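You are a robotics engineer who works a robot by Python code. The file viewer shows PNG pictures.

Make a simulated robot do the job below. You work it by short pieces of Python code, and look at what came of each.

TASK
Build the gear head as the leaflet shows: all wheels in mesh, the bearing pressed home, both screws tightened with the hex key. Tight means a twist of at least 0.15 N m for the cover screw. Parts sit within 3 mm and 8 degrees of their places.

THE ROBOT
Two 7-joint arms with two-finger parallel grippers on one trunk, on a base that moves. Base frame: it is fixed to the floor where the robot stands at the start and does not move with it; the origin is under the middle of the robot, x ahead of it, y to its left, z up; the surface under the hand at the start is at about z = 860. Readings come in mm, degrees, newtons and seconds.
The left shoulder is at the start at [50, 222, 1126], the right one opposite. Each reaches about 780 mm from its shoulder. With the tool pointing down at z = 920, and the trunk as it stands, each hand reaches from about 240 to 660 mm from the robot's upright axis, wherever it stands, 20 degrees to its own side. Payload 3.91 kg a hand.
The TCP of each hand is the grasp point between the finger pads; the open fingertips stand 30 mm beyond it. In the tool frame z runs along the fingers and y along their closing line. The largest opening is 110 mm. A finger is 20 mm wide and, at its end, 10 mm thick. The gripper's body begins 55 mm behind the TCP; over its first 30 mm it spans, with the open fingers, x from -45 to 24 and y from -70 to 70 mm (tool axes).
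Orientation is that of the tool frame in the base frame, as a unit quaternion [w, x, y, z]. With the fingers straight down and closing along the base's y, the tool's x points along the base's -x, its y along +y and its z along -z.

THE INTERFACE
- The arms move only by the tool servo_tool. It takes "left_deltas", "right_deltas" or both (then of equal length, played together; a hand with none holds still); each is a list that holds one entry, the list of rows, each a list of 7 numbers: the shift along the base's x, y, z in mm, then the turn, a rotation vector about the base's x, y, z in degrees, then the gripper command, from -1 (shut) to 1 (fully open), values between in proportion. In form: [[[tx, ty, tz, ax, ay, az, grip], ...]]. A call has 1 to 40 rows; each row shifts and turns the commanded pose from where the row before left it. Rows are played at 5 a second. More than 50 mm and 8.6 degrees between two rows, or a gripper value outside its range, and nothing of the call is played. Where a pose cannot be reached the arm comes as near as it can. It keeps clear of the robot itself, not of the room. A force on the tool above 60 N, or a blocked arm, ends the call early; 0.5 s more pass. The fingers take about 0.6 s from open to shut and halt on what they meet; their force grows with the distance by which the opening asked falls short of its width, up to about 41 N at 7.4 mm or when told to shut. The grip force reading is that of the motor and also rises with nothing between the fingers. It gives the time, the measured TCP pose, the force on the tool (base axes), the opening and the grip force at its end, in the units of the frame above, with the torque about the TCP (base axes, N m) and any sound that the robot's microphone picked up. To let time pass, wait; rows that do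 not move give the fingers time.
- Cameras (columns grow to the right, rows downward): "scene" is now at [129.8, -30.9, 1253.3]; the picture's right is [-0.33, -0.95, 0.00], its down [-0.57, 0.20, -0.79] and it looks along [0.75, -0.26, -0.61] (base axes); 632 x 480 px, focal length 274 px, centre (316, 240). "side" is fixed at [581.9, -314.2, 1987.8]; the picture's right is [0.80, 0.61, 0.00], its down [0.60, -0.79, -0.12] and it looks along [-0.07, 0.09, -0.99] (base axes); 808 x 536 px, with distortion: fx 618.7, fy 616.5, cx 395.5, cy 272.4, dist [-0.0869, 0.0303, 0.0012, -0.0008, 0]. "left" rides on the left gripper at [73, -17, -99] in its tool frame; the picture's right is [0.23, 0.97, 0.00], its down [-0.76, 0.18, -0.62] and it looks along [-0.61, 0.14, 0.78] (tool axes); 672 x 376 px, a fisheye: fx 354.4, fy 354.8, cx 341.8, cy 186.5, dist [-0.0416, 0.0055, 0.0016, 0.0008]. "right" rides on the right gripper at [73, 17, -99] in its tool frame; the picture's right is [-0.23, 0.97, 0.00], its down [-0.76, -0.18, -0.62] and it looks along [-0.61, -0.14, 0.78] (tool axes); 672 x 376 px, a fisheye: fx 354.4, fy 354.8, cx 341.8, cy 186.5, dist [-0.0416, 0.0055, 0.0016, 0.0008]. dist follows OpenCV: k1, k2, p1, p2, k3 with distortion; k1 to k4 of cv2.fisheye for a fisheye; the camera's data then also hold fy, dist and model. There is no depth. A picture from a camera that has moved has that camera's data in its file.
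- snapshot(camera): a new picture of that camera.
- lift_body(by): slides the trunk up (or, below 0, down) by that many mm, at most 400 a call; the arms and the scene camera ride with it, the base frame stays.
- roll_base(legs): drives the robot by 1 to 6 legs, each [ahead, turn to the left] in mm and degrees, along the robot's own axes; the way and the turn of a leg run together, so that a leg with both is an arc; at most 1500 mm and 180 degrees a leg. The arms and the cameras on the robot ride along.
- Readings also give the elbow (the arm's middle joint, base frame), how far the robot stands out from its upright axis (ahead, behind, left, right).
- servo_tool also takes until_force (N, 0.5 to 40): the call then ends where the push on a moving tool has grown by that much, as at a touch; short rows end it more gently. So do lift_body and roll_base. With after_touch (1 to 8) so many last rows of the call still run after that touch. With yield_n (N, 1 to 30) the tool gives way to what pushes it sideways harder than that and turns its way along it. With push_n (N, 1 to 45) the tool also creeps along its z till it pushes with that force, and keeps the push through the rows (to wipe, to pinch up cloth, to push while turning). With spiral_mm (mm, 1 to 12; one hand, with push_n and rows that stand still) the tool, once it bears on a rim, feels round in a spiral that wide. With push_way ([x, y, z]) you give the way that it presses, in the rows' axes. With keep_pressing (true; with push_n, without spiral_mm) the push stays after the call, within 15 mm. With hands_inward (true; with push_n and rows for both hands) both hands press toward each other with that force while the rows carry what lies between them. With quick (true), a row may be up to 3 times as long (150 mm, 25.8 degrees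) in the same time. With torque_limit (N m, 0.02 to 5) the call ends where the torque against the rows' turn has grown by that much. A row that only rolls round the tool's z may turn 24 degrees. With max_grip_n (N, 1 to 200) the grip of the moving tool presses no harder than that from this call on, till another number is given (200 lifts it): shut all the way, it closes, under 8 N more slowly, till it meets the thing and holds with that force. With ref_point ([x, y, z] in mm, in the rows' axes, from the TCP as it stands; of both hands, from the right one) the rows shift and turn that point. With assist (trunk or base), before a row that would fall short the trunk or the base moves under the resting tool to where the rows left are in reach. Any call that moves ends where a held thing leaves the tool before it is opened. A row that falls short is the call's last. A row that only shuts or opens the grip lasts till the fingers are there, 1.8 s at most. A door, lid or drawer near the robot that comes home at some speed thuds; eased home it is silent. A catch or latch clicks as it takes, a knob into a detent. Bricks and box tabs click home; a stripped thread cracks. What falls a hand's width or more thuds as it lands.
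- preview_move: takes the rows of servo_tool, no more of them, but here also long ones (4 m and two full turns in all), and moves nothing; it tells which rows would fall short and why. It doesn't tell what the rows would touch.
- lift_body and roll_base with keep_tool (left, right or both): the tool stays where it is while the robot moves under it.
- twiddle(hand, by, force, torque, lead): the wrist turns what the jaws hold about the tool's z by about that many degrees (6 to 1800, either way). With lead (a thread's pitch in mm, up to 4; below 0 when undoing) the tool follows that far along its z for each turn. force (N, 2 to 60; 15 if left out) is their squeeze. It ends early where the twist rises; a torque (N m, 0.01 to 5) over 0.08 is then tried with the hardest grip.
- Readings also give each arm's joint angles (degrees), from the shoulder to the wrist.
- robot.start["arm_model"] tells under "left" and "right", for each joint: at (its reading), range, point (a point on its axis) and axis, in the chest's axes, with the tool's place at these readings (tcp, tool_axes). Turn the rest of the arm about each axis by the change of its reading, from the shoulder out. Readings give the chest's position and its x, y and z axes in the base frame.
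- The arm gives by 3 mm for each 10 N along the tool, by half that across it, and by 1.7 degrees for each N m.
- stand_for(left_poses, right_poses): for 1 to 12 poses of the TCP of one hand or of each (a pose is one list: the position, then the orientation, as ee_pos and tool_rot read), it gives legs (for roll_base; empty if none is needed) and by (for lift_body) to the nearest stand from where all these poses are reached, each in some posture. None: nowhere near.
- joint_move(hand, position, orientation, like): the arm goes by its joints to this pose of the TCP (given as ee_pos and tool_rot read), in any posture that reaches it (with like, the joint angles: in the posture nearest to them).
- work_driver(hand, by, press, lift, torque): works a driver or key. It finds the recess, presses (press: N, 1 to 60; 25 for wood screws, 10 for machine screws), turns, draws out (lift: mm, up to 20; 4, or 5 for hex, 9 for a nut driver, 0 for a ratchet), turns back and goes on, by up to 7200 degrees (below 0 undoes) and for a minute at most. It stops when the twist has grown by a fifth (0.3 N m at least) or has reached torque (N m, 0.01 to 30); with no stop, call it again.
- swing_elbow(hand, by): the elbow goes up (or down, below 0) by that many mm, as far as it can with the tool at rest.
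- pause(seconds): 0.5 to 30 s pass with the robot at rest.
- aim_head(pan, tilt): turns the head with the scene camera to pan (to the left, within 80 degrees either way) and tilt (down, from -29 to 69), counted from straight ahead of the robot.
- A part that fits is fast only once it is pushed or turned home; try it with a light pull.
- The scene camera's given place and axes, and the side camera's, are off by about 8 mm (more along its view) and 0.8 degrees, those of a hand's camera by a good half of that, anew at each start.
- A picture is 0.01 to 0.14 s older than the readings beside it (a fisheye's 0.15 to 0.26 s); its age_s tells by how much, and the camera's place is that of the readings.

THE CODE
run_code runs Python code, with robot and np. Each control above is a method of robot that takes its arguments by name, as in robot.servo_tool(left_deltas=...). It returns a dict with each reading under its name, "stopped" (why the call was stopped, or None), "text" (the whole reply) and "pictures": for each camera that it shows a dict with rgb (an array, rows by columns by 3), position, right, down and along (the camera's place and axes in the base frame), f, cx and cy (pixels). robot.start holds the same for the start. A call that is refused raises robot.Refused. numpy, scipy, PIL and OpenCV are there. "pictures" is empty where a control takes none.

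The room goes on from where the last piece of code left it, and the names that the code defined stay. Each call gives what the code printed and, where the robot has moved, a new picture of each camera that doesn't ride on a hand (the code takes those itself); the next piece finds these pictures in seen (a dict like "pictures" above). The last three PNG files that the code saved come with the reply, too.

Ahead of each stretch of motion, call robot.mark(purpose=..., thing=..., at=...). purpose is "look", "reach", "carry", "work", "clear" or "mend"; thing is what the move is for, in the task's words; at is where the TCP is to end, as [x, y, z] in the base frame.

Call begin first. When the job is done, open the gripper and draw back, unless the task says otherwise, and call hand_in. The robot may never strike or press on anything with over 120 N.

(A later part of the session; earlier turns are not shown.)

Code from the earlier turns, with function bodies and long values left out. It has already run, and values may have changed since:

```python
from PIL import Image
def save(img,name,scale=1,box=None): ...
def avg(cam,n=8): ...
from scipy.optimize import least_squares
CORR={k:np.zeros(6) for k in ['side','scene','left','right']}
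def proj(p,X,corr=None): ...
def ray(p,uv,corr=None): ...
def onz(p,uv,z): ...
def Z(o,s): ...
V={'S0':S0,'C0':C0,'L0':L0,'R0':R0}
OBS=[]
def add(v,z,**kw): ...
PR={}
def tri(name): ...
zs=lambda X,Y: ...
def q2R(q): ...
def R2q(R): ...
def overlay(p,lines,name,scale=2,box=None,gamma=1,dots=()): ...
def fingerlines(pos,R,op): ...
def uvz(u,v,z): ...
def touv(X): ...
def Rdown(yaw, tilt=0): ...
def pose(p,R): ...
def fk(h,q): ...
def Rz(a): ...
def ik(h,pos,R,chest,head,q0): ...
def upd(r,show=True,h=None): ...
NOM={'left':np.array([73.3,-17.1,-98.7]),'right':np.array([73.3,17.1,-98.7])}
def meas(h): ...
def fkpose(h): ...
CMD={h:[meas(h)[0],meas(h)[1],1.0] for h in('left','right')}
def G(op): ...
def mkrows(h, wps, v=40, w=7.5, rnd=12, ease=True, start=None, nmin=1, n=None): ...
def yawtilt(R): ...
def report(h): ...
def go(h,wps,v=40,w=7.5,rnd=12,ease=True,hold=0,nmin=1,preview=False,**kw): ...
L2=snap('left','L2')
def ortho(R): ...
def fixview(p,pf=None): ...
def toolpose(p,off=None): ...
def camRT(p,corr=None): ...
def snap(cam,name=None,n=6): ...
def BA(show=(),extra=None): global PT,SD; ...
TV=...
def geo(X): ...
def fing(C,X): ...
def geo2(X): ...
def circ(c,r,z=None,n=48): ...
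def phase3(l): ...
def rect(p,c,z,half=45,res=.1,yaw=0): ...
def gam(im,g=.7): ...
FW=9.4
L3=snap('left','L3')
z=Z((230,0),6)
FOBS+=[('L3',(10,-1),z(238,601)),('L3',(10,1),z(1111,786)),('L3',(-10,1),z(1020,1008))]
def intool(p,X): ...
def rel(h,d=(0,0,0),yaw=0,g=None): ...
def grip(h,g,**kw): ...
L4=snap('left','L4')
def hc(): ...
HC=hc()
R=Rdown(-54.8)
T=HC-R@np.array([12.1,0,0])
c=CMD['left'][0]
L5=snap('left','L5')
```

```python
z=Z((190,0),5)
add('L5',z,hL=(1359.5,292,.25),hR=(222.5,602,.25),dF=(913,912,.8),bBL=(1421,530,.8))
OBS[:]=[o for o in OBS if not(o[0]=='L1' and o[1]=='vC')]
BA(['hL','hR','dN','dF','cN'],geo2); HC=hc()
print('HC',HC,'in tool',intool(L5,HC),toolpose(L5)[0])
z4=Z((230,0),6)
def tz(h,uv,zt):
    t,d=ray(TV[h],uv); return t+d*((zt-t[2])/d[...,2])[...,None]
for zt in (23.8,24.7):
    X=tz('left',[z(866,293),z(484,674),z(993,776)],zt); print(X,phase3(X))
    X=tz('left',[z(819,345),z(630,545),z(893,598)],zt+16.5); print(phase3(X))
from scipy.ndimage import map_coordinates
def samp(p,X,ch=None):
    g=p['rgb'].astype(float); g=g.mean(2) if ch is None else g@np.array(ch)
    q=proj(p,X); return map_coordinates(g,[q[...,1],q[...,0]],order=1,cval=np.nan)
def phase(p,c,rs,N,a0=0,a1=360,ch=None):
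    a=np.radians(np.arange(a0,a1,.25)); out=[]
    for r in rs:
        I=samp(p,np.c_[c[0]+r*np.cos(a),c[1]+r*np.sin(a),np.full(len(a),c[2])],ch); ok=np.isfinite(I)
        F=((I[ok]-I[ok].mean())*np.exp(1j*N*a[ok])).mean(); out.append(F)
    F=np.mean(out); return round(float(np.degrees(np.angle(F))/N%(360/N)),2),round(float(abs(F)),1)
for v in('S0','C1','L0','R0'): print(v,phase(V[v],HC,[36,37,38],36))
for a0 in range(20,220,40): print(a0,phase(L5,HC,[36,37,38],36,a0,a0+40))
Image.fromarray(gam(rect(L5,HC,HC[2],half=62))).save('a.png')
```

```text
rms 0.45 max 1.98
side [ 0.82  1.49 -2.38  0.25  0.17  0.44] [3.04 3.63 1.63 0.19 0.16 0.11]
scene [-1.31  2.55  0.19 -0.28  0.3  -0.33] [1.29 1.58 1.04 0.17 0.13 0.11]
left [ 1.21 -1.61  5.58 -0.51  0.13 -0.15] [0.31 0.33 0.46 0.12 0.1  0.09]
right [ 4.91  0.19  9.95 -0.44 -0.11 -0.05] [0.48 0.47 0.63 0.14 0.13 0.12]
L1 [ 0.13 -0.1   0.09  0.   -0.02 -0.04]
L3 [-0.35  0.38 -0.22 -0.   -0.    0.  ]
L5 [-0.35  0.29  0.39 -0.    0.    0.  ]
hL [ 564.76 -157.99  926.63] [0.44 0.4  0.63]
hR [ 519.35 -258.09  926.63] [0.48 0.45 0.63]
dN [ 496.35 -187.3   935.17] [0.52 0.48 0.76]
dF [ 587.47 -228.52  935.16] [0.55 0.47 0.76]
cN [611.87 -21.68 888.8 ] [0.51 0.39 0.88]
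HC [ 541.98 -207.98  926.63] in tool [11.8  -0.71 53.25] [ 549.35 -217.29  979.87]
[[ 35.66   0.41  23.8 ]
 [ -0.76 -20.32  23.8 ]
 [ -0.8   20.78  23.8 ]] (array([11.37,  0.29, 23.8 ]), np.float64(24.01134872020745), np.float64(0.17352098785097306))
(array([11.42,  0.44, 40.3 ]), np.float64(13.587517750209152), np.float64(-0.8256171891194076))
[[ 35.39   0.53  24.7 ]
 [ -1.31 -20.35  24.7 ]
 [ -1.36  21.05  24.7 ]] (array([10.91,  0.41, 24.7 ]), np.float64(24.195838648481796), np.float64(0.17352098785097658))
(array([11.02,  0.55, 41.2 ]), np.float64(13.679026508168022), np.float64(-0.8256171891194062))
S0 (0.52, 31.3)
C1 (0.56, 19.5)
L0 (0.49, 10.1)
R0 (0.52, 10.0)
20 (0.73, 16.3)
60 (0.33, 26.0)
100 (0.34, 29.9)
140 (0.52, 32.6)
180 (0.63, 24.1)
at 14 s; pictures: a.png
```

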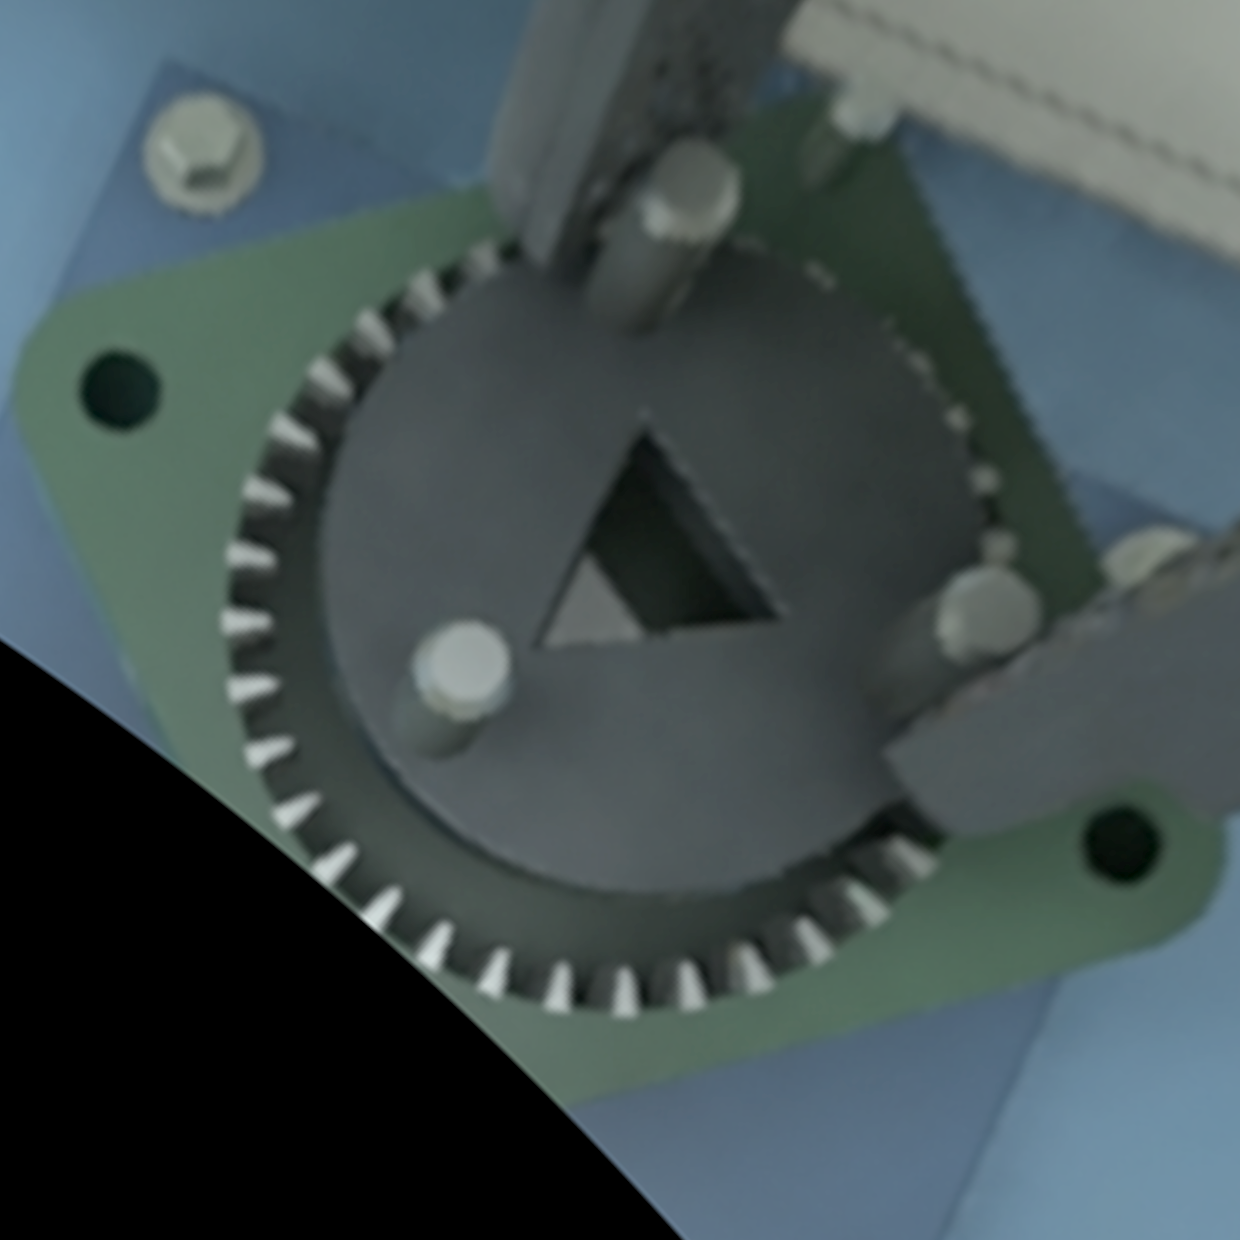

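```python
d=CMD['left'][1]@np.array([.4,-1.05,0])
go('left',[rel('left',d+[0,0,-8],.3),rel('left',d+[0,0,-25.5],.3)],v=2.5,rnd=2,until_force=4)
L6=snap('left','L6')
overlay(L6,[],'a.png',5,(170,0,530,250),gamma=.7,dots=[PT[k] for k in('hL','hR','dN','dF')])
```

```text
clock: 16.8 | left_ee_pos: [548.4, -218.6, 960.9] | left_tool_rot: [-0.001, 0.459, 0.889, 0.0] | left_wrist_force: [1.3, 0.1, 0.0] | left_wrist_torque: [-0.07, 0.01, 0.03] | left_opening: 48.7 | left_gripper_force: 24.9 | left_joint angles: [99.7, 36.7, -96.1, 115.9, 97.0, -86.4, 74.0] | left joints allow a turn about the tool's z of: [240.0, -100.0] | robot x, y, heading: [229.4, 0.1, -49.9] | chest position: [229.1, 0.7, 1127.2] | stopped in row 11 (left hand): the force on the tool changed by as much as was asked; the commanded pose now lies on the row's line, as far along as the tool got
  cmd [ 547.64 -217.91  954.5 ] meas-cmd [ 0.76 -0.69  6.4 ] fk-cmd [2.63 0.54 7.05] rot [ 0.05  0.1  -0.12] yaw -54.62
STOPPED stopped in row 11 (left hand): the force on the tool changed by as much as was asked; the commanded pose now lies on the row's line, as far along as the tool got
at 17 s; pictures: scene, side, a.png
```

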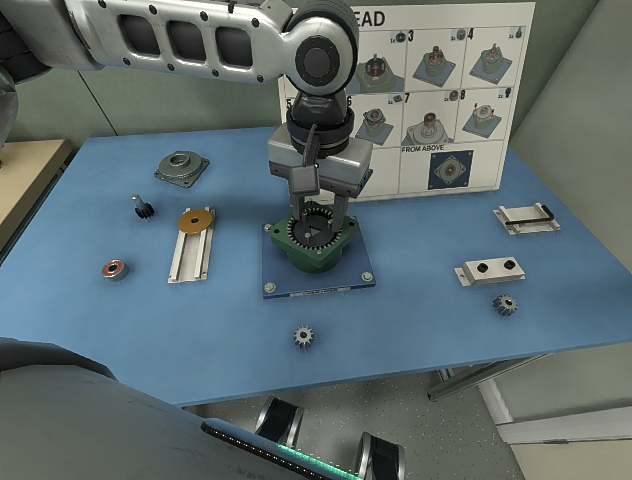

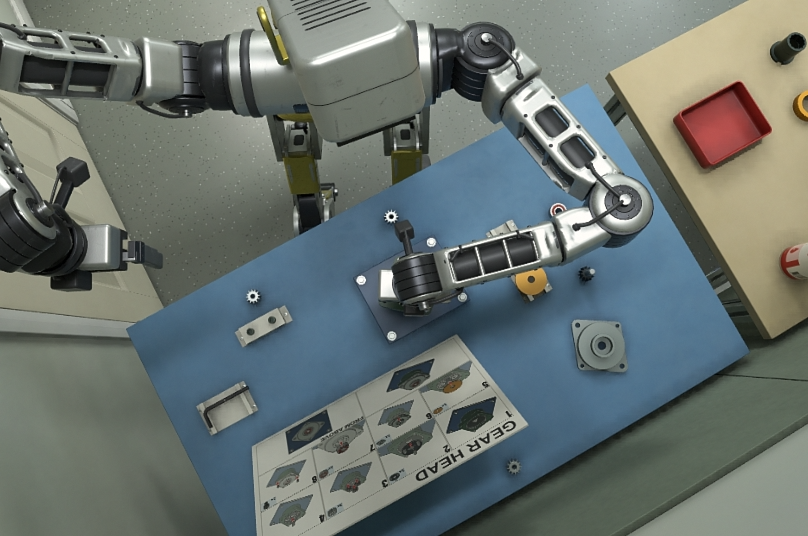

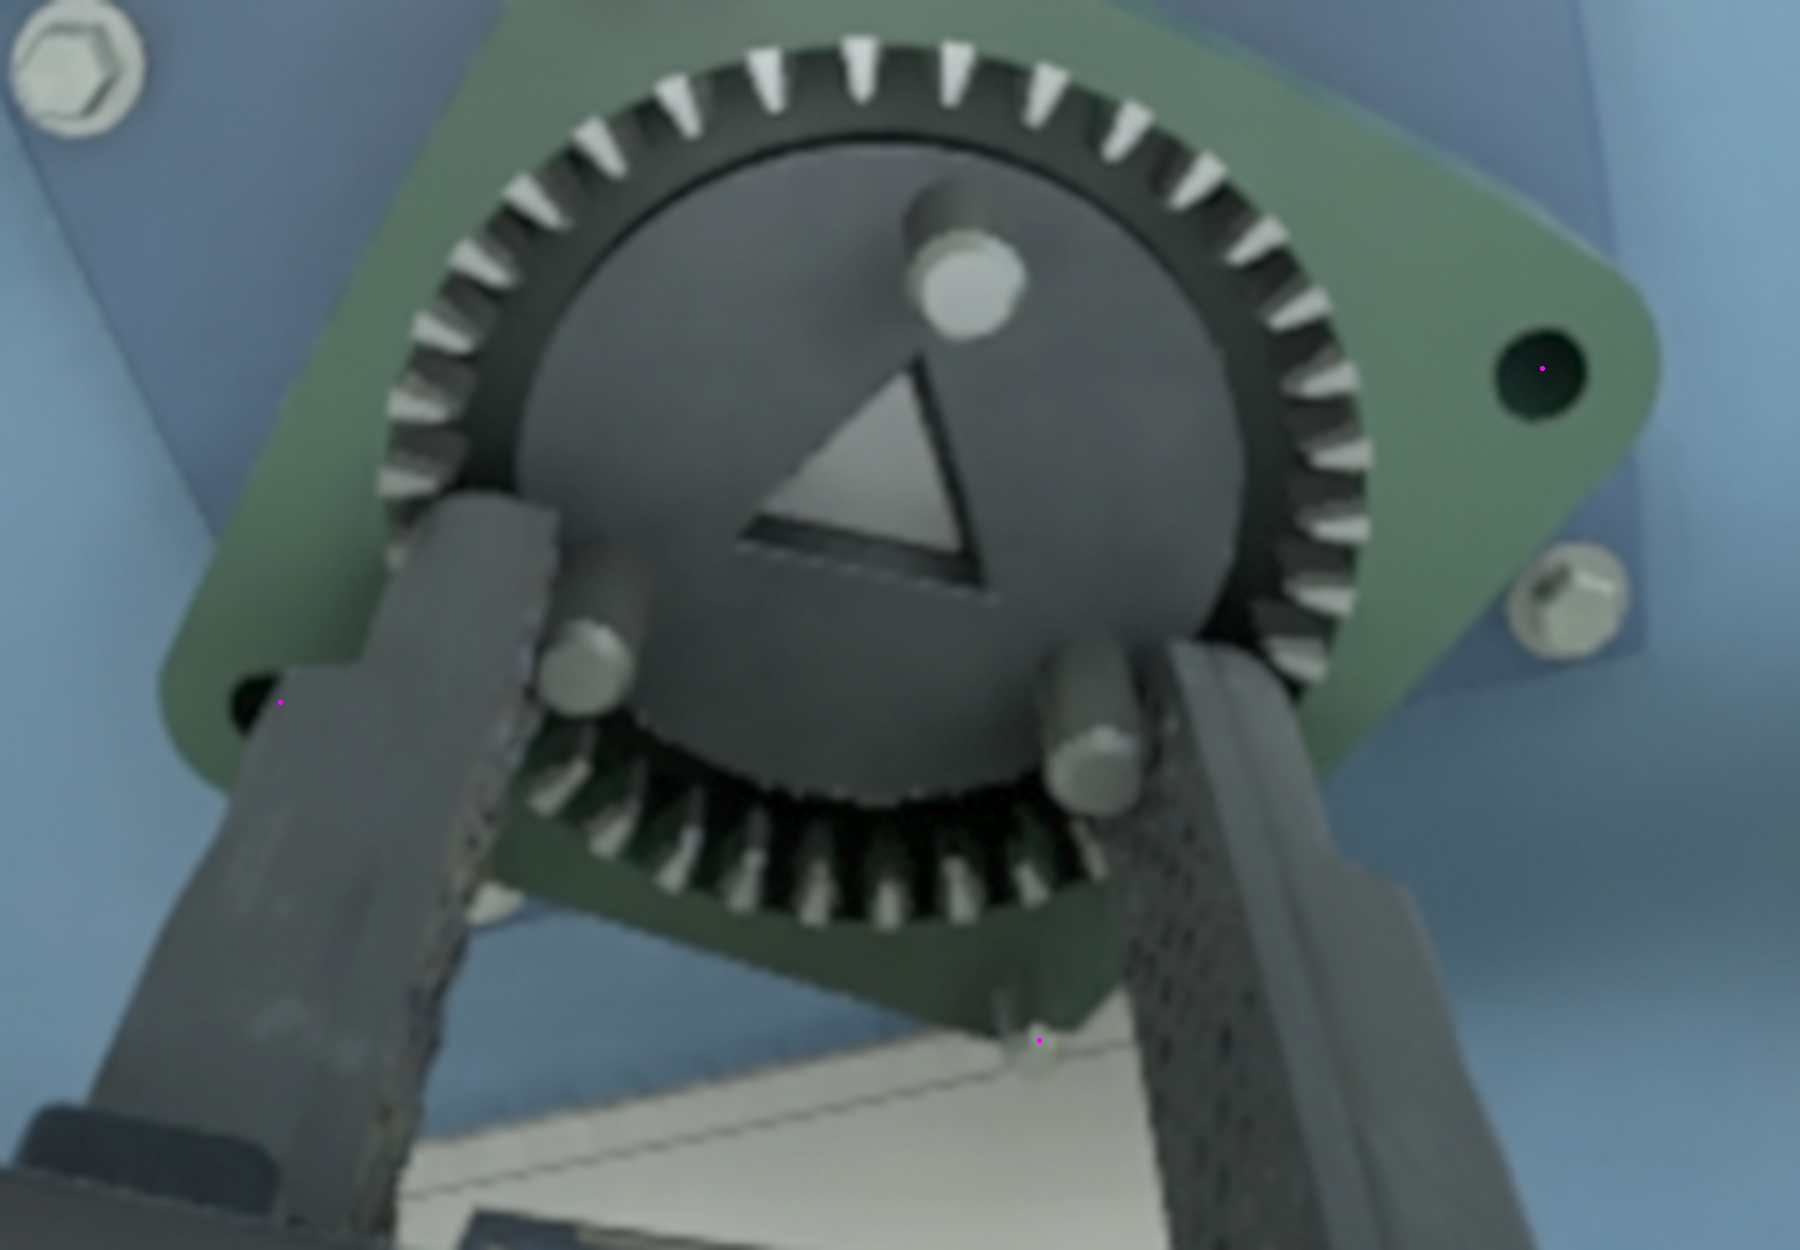

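```python
z=Z((170,0),5)
print(tz('left',[z(963,555),z(762,513),z(908,368)],44.3))
print(tz('left',[z(993,598),z(730,545),z(919,346)],40.3))
def toolview(p): return dict(TV[p['cam']],rgb=p['rgb'])
def tri3(c,r,ph,z): 
    a=np.radians(ph+np.array([0,120,240,360])); return np.c_[c[0]+r*np.cos(a),c[1]+r*np.sin(a),np.full(4,z)]
def ringfit(p,a0=-180,a1=180,apply=True,ks=None,verbose=True):
    # tooth centroids near the camera side -> tool offset
    HC=hc()
    for it in range(3):
        t=camRT(p)[1]; ac=np.degrees(np.arctan2(t[1]-HC[1],t[0]-HC[0])); X0=[];Q=[];K=[]
        for k in range(36):
            a=0.52+10*k; da=(a-ac+180)%360-180
            if not(a0<=da<=a1) or (ks is not None and k not in ks): continue
            rr,tt=np.meshgrid(np.arange(32.5,42,.15),np.arange(-2.8,2.81,.15),indexing='ij')
            X=np.stack([rr,tt,0*rr],-1)@Rz(a).T+HC; I=samp(p,X,[.5,0,.5])
            if not np.isfinite(I).all(): continue
            hi=np.percentile(I,96); lo=np.median(I[-5:])
            if hi-lo<25: continue
            w=np.clip((I-lo)/(hi-lo)-.45,0,.25); area=(w>.12).sum()*.0225
            if not 4<area<14: continue
            c=(X*w[...,None]).sum((0,1))/w.sum(); Q.append(proj(p,c)); X0.append(Rz(a)@[RT,0,0]+HC); K.append(k)
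        X0=np.array(X0);Q=np.array(Q); c=CORR[p['cam']]
        f=lambda o:np.r_[((proj(p,X0,np.r_[c,o])-Q)/.3).ravel(),o/[1,1,1,.06,.06,.1]]
        s=least_squares(f,np.zeros(6),loss='soft_l1'); old=p.get('off',np.zeros(6)); p['off']=s.x
    if verbose: print('teeth',K,'off',s.x,'rms px',np.sqrt(np.mean(s.fun[:-6]**2)).round(2)*.3,'sd',np.sqrt(np.diag(np.linalg.inv(s.jac.T@s.jac)))[:3],'tool',toolpose(p)[0],'HC in tool',intool(p,HC))
RT=37.7
print(L5['off']); ringfit(dict(L5),-100,100); ringfit(L6,-100,100)
overlay(toolview(L6),[tri3((11.4,.35),13.6,0,40.3),tri3(intool(L6,HC),11.7,0,44.3)],'a.png',14,(305,55,380,130),gamma=.6)
```

```text
[[ 6.    9.14 44.3 ]
 [ 5.95 -8.62 44.3 ]
 [21.83  0.26 44.3 ]]
[[  4.52  11.99  40.3 ]
 [  4.32 -10.83  40.3 ]
 [ 25.33   0.18  40.3 ]]
[-0.35  0.29  0.39 -0.    0.    0.  ]
teeth [4, 5, 6, 7, 8, 9, 10, 11, 17, 18, 19, 20, 21, 22, 23] off [-0.19 -0.   -0.94  0.   -0.   -0.08] rms px 0.132 sd [0.08 0.07 0.17] tool [ 549.51 -217.58  978.54] HC in tool [12.12 -0.69 51.92]
teeth [4, 5, 6, 7, 8, 9, 10, 11, 12, 13, 14, 15, 16, 17, 18, 19, 20, 21, 22] off [ 0.42  0.24 -2.32  0.01 -0.01 -0.1 ] rms px 0.141 sd [0.06 0.05 0.14] tool [ 549.16 -217.93  958.67] HC in tool [12.23 -0.11 32.05]
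at 17 s; pictures: a.png
```

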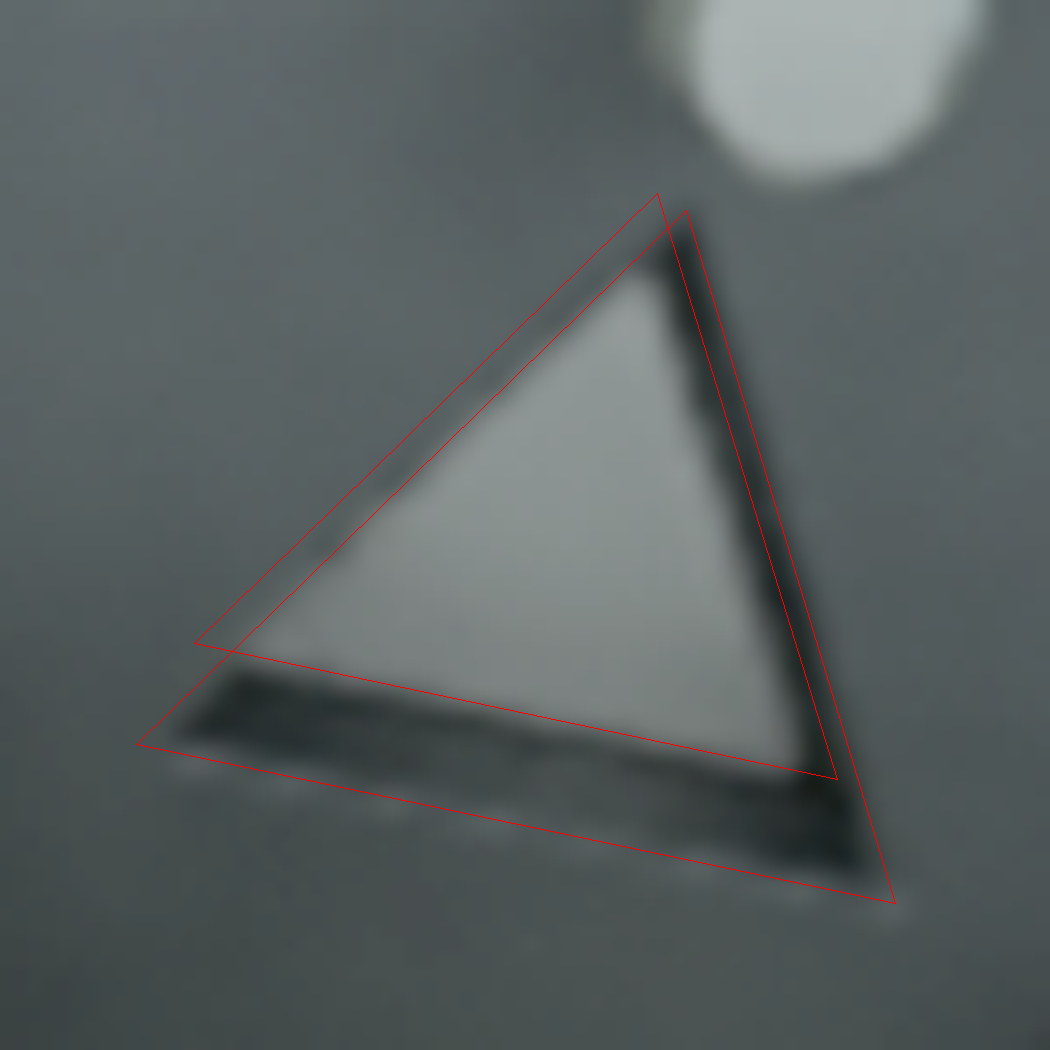

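```python
RT=38.04
d=CMD['left'][1]@np.array([.45,-.85,0])
go('left',[rel('left',d+[0,0,0]),rel('left',d+[0,0,-4.5])],v=1.0,rnd=0,ease=False,until_force=5)
L7=snap('left','L7'); ringfit(L7,-100,100)
overlay(L7,[],'a.png',5,(170,0,530,250),gamma=.7,dots=[PT[k] for k in('hL','hR','dN','dF')])
```

```text
clock: 18.4 | left_ee_pos: [547.9, -218.4, 960.9] | left_tool_rot: [-0.001, 0.459, 0.889, 0.0] | left_wrist_force: [-0.1, 0.3, 0.7] | left_wrist_torque: [-0.07, 0.02, 0.0] | left_opening: 48.7 | left_gripper_force: 24.5 | left_joint angles: [99.7, 36.6, -96.0, 116.0, 97.0, -86.5, 74.1] | left joints allow a turn about the tool's z of: [240.0, -100.0] | robot x, y, heading: [229.4, 0.2, -49.9] | chest position: [229.1, 0.7, 1127.2] | stopped in row 5 (left hand): the force on the tool changed by as much as was asked; the commanded pose now lies on the row's line, as far along as the tool got
  cmd [ 548.38 -218.11  956.72] meas-cmd [-0.48 -0.29  4.18] fk-cmd [1.03 0.91 5.19] rot [ 0.05  0.1  -0.12] yaw -54.62
STOPPED stopped in row 5 (left hand): the force on the tool changed by as much as was asked; the commanded pose now lies on the row's line, as far along as the tool got
teeth [4, 5, 6, 7, 8, 9, 10, 11, 12, 13, 14, 15, 16, 17, 18, 19, 20, 21, 22] off [ 0.06  0.86 -1.57  0.01 -0.01 -0.09] rms px 0.108 sd [0.06 0.05 0.13] tool [ 548.19 -217.43  959.73] HC in tool [11.25  0.4  33.11]
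at 18 s; pictures: scene, side, a.png
```

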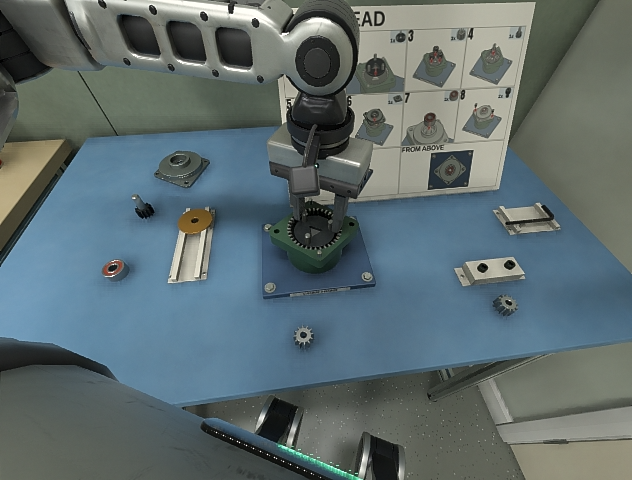

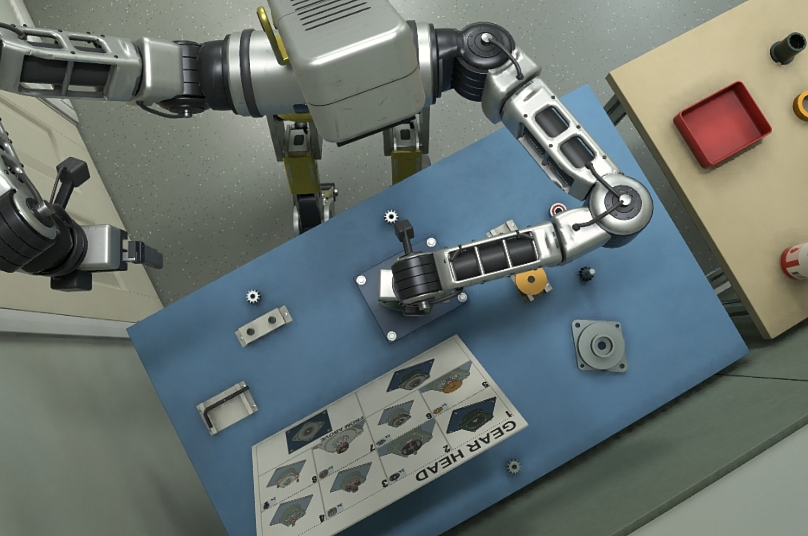

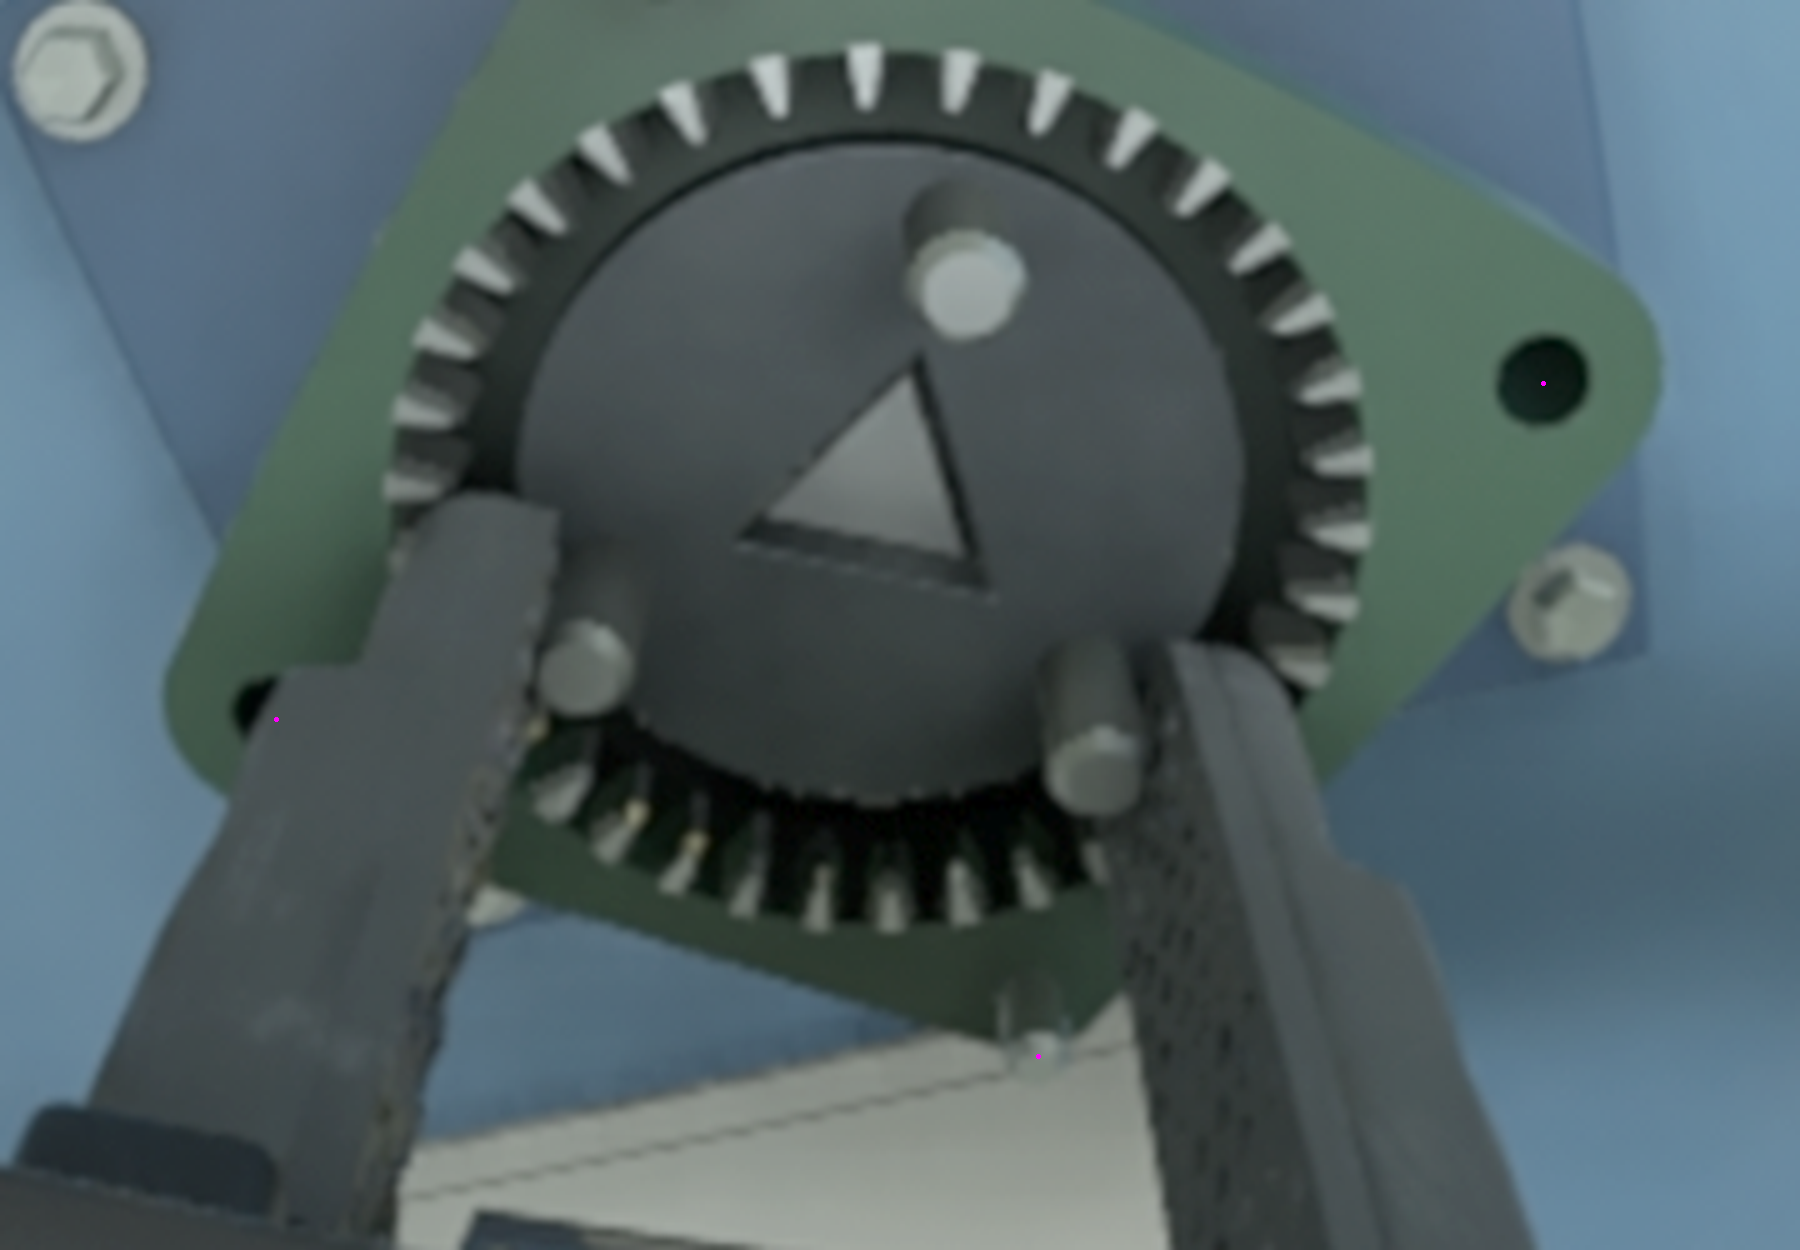

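```python
c=CMD['left'][0]
robot.mark(purpose='clear',thing='planet carrier',at=[c[0],c[1],c[2]+30])
grip('left',G(56))
go('left',[rel('left',(0,0,30))],v=20)
L8=snap('left','L8'); ringfit(L8,-100,100)
overlay(L8,[],'a.png',5,(190,0,510,230),gamma=.7,dots=[PT[k] for k in('hL','hR','dN','dF')]+list(tri3(HC,24,5.5,936)))
```

```text
clock: 19.1 | left_ee_pos: [546.4, -215.6, 962.0] | left_tool_rot: [0.001, 0.46, 0.888, 0.0] | left_wrist_force: [-0.1, 0.0, 0.1] | left_mean force: [0.09, 0.05, 0.16] | left_wrist_torque: [-0.01, -0.01, 0.01] | left_opening: 57.6 | left_gripper_force: 0.1 | left_joint angles: [99.7, 36.7, -96.0, 116.3, 97.0, -86.4, 74.4] | left joints allow a turn about the tool's z of: [240.0, -100.0] | robot x, y, heading: [229.4, 0.1, -49.9] | chest position: [229.1, 0.6, 1127.2]
  cmd [ 548.65 -217.8   961.41] meas-cmd [-2.25  2.2   0.59] fk-cmd [-0.12  1.37  0.35] rot [-0.05 -0.1  -0.27] yaw -54.77
clock: 20.1 | left_ee_pos: [548.0, -216.7, 990.3] | left_tool_rot: [0.0, 0.46, 0.888, 0.0] | left_wrist_force: [-1.7, -0.1, 0.4] | left_wrist_torque: [0.01, 0.0, -0.02] | left_opening: 55.2 | left_gripper_force: 0.1 | left_joint angles: [102.4, 36.7, -93.2, 115.2, 100.8, -89.6, 73.6] | left joints allow a turn about the tool's z of: [240.0, -100.0] | robot x, y, heading: [229.4, 0.1, -49.9] | chest position: [229.1, 0.6, 1127.2]
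  cmd [ 548.65 -217.8   991.41] meas-cmd [-0.65  1.1  -1.11] fk-cmd [1.4  0.51 0.32] rot [ 0.    0.   -0.27] yaw -54.77
teeth [4, 5, 6, 7, 8, 9, 10, 11, 17, 18, 19, 20, 21, 22, 23] off [ 0.17  0.17 -1.87  0.   -0.   -0.03] rms px 0.129 sd [0.09 0.09 0.19] tool [ 548.35 -217.57  989.6 ] HC in tool [11.5   0.38 62.96]
at 20 s; pictures: scene, side, a.png
```

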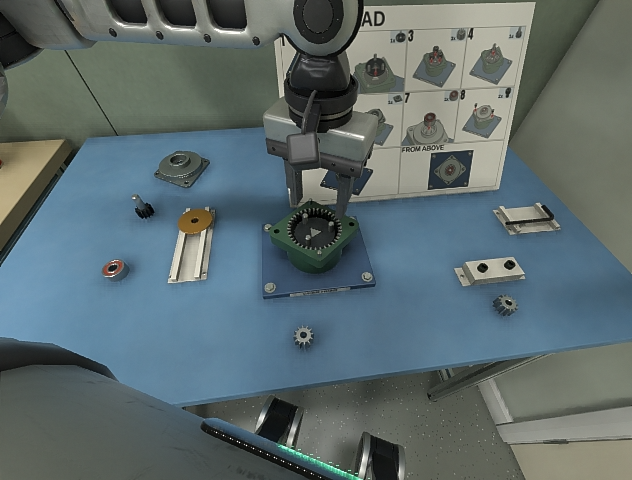

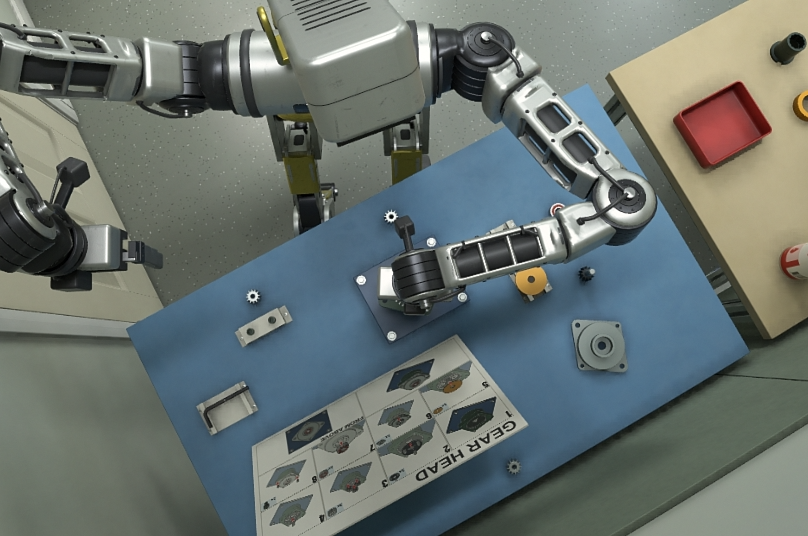

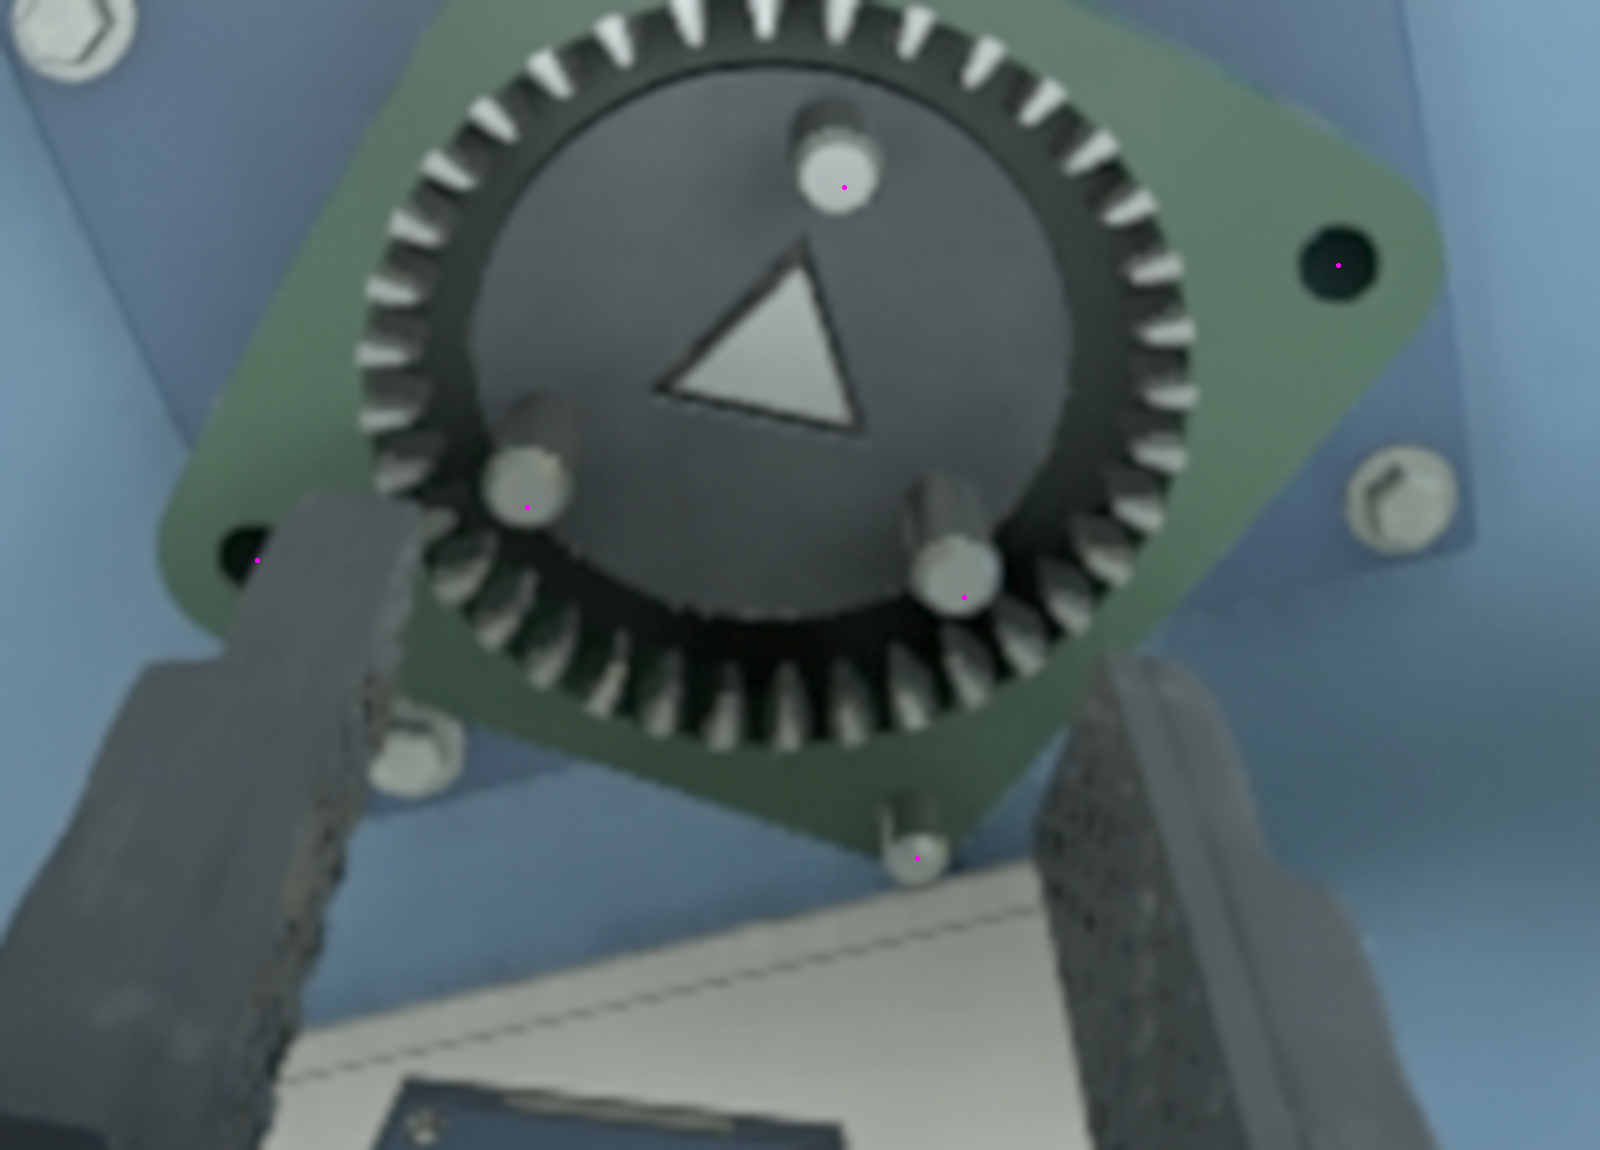

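```python
add('L8',Z((190,0),5),hL=(1339,263,.25),dF=(916,859,.6),bBL=(1406,503,.8),p1=(837,179,.3),p2=(525,491,.3),p3=(955,579,.3))
add('L7',Z((170,0),5),hL=(1543,381,.25),bBL=(1577,608,.8))
FD=1.2;FZ=29.5
def fing(C,X):
    r=[]
    for h in NOM:
        l=[a for a in FOBS if V[a[0]]['cam']==h]
        r.append((proj(TV[h],[[x*FW/10,s*(V[v]['op']+FD)/2,FZ] for v,(x,s),uv in l],C[h])-np.array([a[2] for a in l])).ravel())
    return np.concatenate(r)
BA(['hL','hR','cN','pA','q1','vN'],geo2); print(fing(CORR,None))
PR['hL']=(np.array([0,0,930.]),np.array([1e5,1e5,.3]))
BA(['hL','hR','dN','dF','cN','pA','q1','vN','bear','t1','wash','sun'],geo2); print(fing(CORR,None))
print(np.linalg.norm(PT['hL']-PT['hR']),np.linalg.norm(PT['dN']-PT['dF']),phase3([PT[k] for k in('cN','cL','cR')]))
for p in(L5,L6,L7,L8): print(p.get('off')); ringfit(dict(p),-100,100)
C2=snap('scene','C2'); overlay(C2,[],'a.png',12,(265,195,365,275),gamma=.6)
```

```text
rms 0.44 max 1.93
side [ 0.85  0.89 -3.71  0.26  0.16  0.4 ] [3.02 3.6  1.61 0.19 0.16 0.11]
scene [-1.05  1.65 -1.53 -0.24  0.27 -0.37] [1.27 1.57 1.03 0.17 0.13 0.11]
left [ 1.2  -1.11  3.41 -0.55  0.16 -0.2 ] [0.3  0.34 0.46 0.12 0.1  0.08]
right [ 4.92  0.64  8.03 -0.51 -0.08 -0.08] [0.48 0.47 0.63 0.14 0.12 0.12]
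L5 [-0.35  0.04  0.74 -0.    0.    0.  ]
L8 [-0.04 -0.24 -0.66 -0.    0.01  0.  ]
L7 [-0.27  0.39 -0.09 -0.    0.    0.  ]
hL [ 564.06 -157.63  929.07] [0.39 0.33 0.62]
hR [ 518.78 -257.77  929.07] [0.43 0.39 0.62]
cN [611.   -21.55 891.26] [0.5  0.37 0.87]
pA [ 431.94 -123.69  875.93] [0.57 0.52 1.1 ]
q1 [ 384.85 -381.9   862.64] [0.76 0.81 1.52]
vN [824.84 -78.38 863.82] [1.09 0.68 1.2 ]
[ 0.03 -0.06  0.07  0.13 -0.53  0.15  0.22 -0.31  0.28  0.26 -0.11  0.01  0.62  0.21 -0.24  0.43 -0.38  0.17  0.34 -0.98  0.09  0.76  0.16 -0.24  0.22 -0.76]
rms 0.45 max 1.91
side [ 0.8   0.68 -3.32  0.26  0.15  0.39] [3.02 3.59 1.58 0.19 0.16 0.11]
scene [-1.01  1.38 -1.7  -0.24  0.27 -0.38] [1.27 1.55 1.02 0.17 0.13 0.11]
left [ 1.22 -1.02  3.05 -0.54  0.15 -0.21] [0.31 0.33 0.38 0.12 0.1  0.08]
right [ 4.86  0.62  7.91 -0.53 -0.06 -0.08] [0.48 0.47 0.63 0.14 0.12 0.12]
L5 [-0.41  0.03  1.02 -0.    0.    0.  ]
L8 [-0.03 -0.24 -0.56 -0.    0.    0.  ]
L7 [-0.2   0.4  -0.04 -0.   -0.   -0.  ]
hL [ 563.79 -157.54  929.82] [0.34 0.32 0.29]
hR [ 518.55 -257.61  929.81] [0.39 0.38 0.3 ]
dN [ 495.5  -186.98  938.33] [0.46 0.44 0.59]
dF [ 586.62 -228.18  938.33] [0.48 0.4  0.59]
cN [610.73 -21.61 891.87] [0.46 0.37 0.75]
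pA [ 431.82 -123.69  876.62] [0.57 0.52 0.97]
q1 [ 384.8  -381.65  863.37] [0.76 0.78 1.42]
vN [824.36 -78.37 864.49] [1.03 0.68 1.09]
bear [672.88  72.   874.39] [0.87 0.64 1.12]
t1 [ 534.44 -198.    918.6 ] [0.73 0.64 0.82]
wash [705.4  -62.66 873.6 ] [0.8  0.47 0.91]
sun [783.12   9.   901.56] [1.03 0.69 1.1 ]
[ 0.38 -0.02  0.39  0.07 -0.8   0.1  -0.01 -0.42  0.49  0.29 -0.28 -0.01  0.48  0.1  -0.04  0.46 -0.55  0.15  0.21 -1.09  0.2   0.71  0.09 -0.21  0.14 -0.77]
109.8227761555981 100.00420239470583 (array([633.2 , -29.43, 891.87]), np.float64(23.782553946033914), np.float64(40.648364640730485))
[-0.41  0.03  1.02 -0.    0.    0.  ]
teeth [4, 5, 6, 7, 8, 9, 10, 11, 17, 18, 19, 20, 21, 22, 23] off [-0.71  0.05  1.15  0.01 -0.   -0.13] rms px 0.135 sd [0.08 0.07 0.18] tool [ 548.98 -217.53  980.62] HC in tool [12.6  -0.79 50.82]
[ 0.42  0.24 -2.32  0.01 -0.01 -0.1 ]
teeth [4, 5, 6, 7, 8, 9, 10, 11, 12, 13, 14, 15, 16, 17, 18, 19, 20, 21, 22] off [-0.12  0.28 -0.37  0.01 -0.01 -0.16] rms px 0.141 sd [0.06 0.05 0.14] tool [ 548.62 -217.89  960.61] HC in tool [12.72 -0.19 30.81]
[-0.2   0.4  -0.04 -0.   -0.   -0.  ]
teeth [4, 5, 6, 7, 8, 9, 10, 11, 12, 13, 14, 15, 16, 17, 18, 19, 20, 21, 22] off [-0.05  0.55 -0.75  0.01 -0.01 -0.14] rms px 0.111 sd [0.06 0.05 0.13] tool [ 548.08 -217.74  960.55] HC in tool [12.27  0.18 30.74]
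[-0.03 -0.24 -0.56 -0.    0.    0.  ]
teeth [4, 5, 6, 7, 8, 9, 10, 11, 17, 18, 19, 20, 21, 22, 23] off [ 0.05 -0.12 -1.06  0.   -0.01 -0.08] rms px 0.129 sd [0.09 0.09 0.19] tool [ 548.23 -217.87  990.41] HC in tool [12.5   0.15 60.59]
at 20 s; pictures: a.png
```

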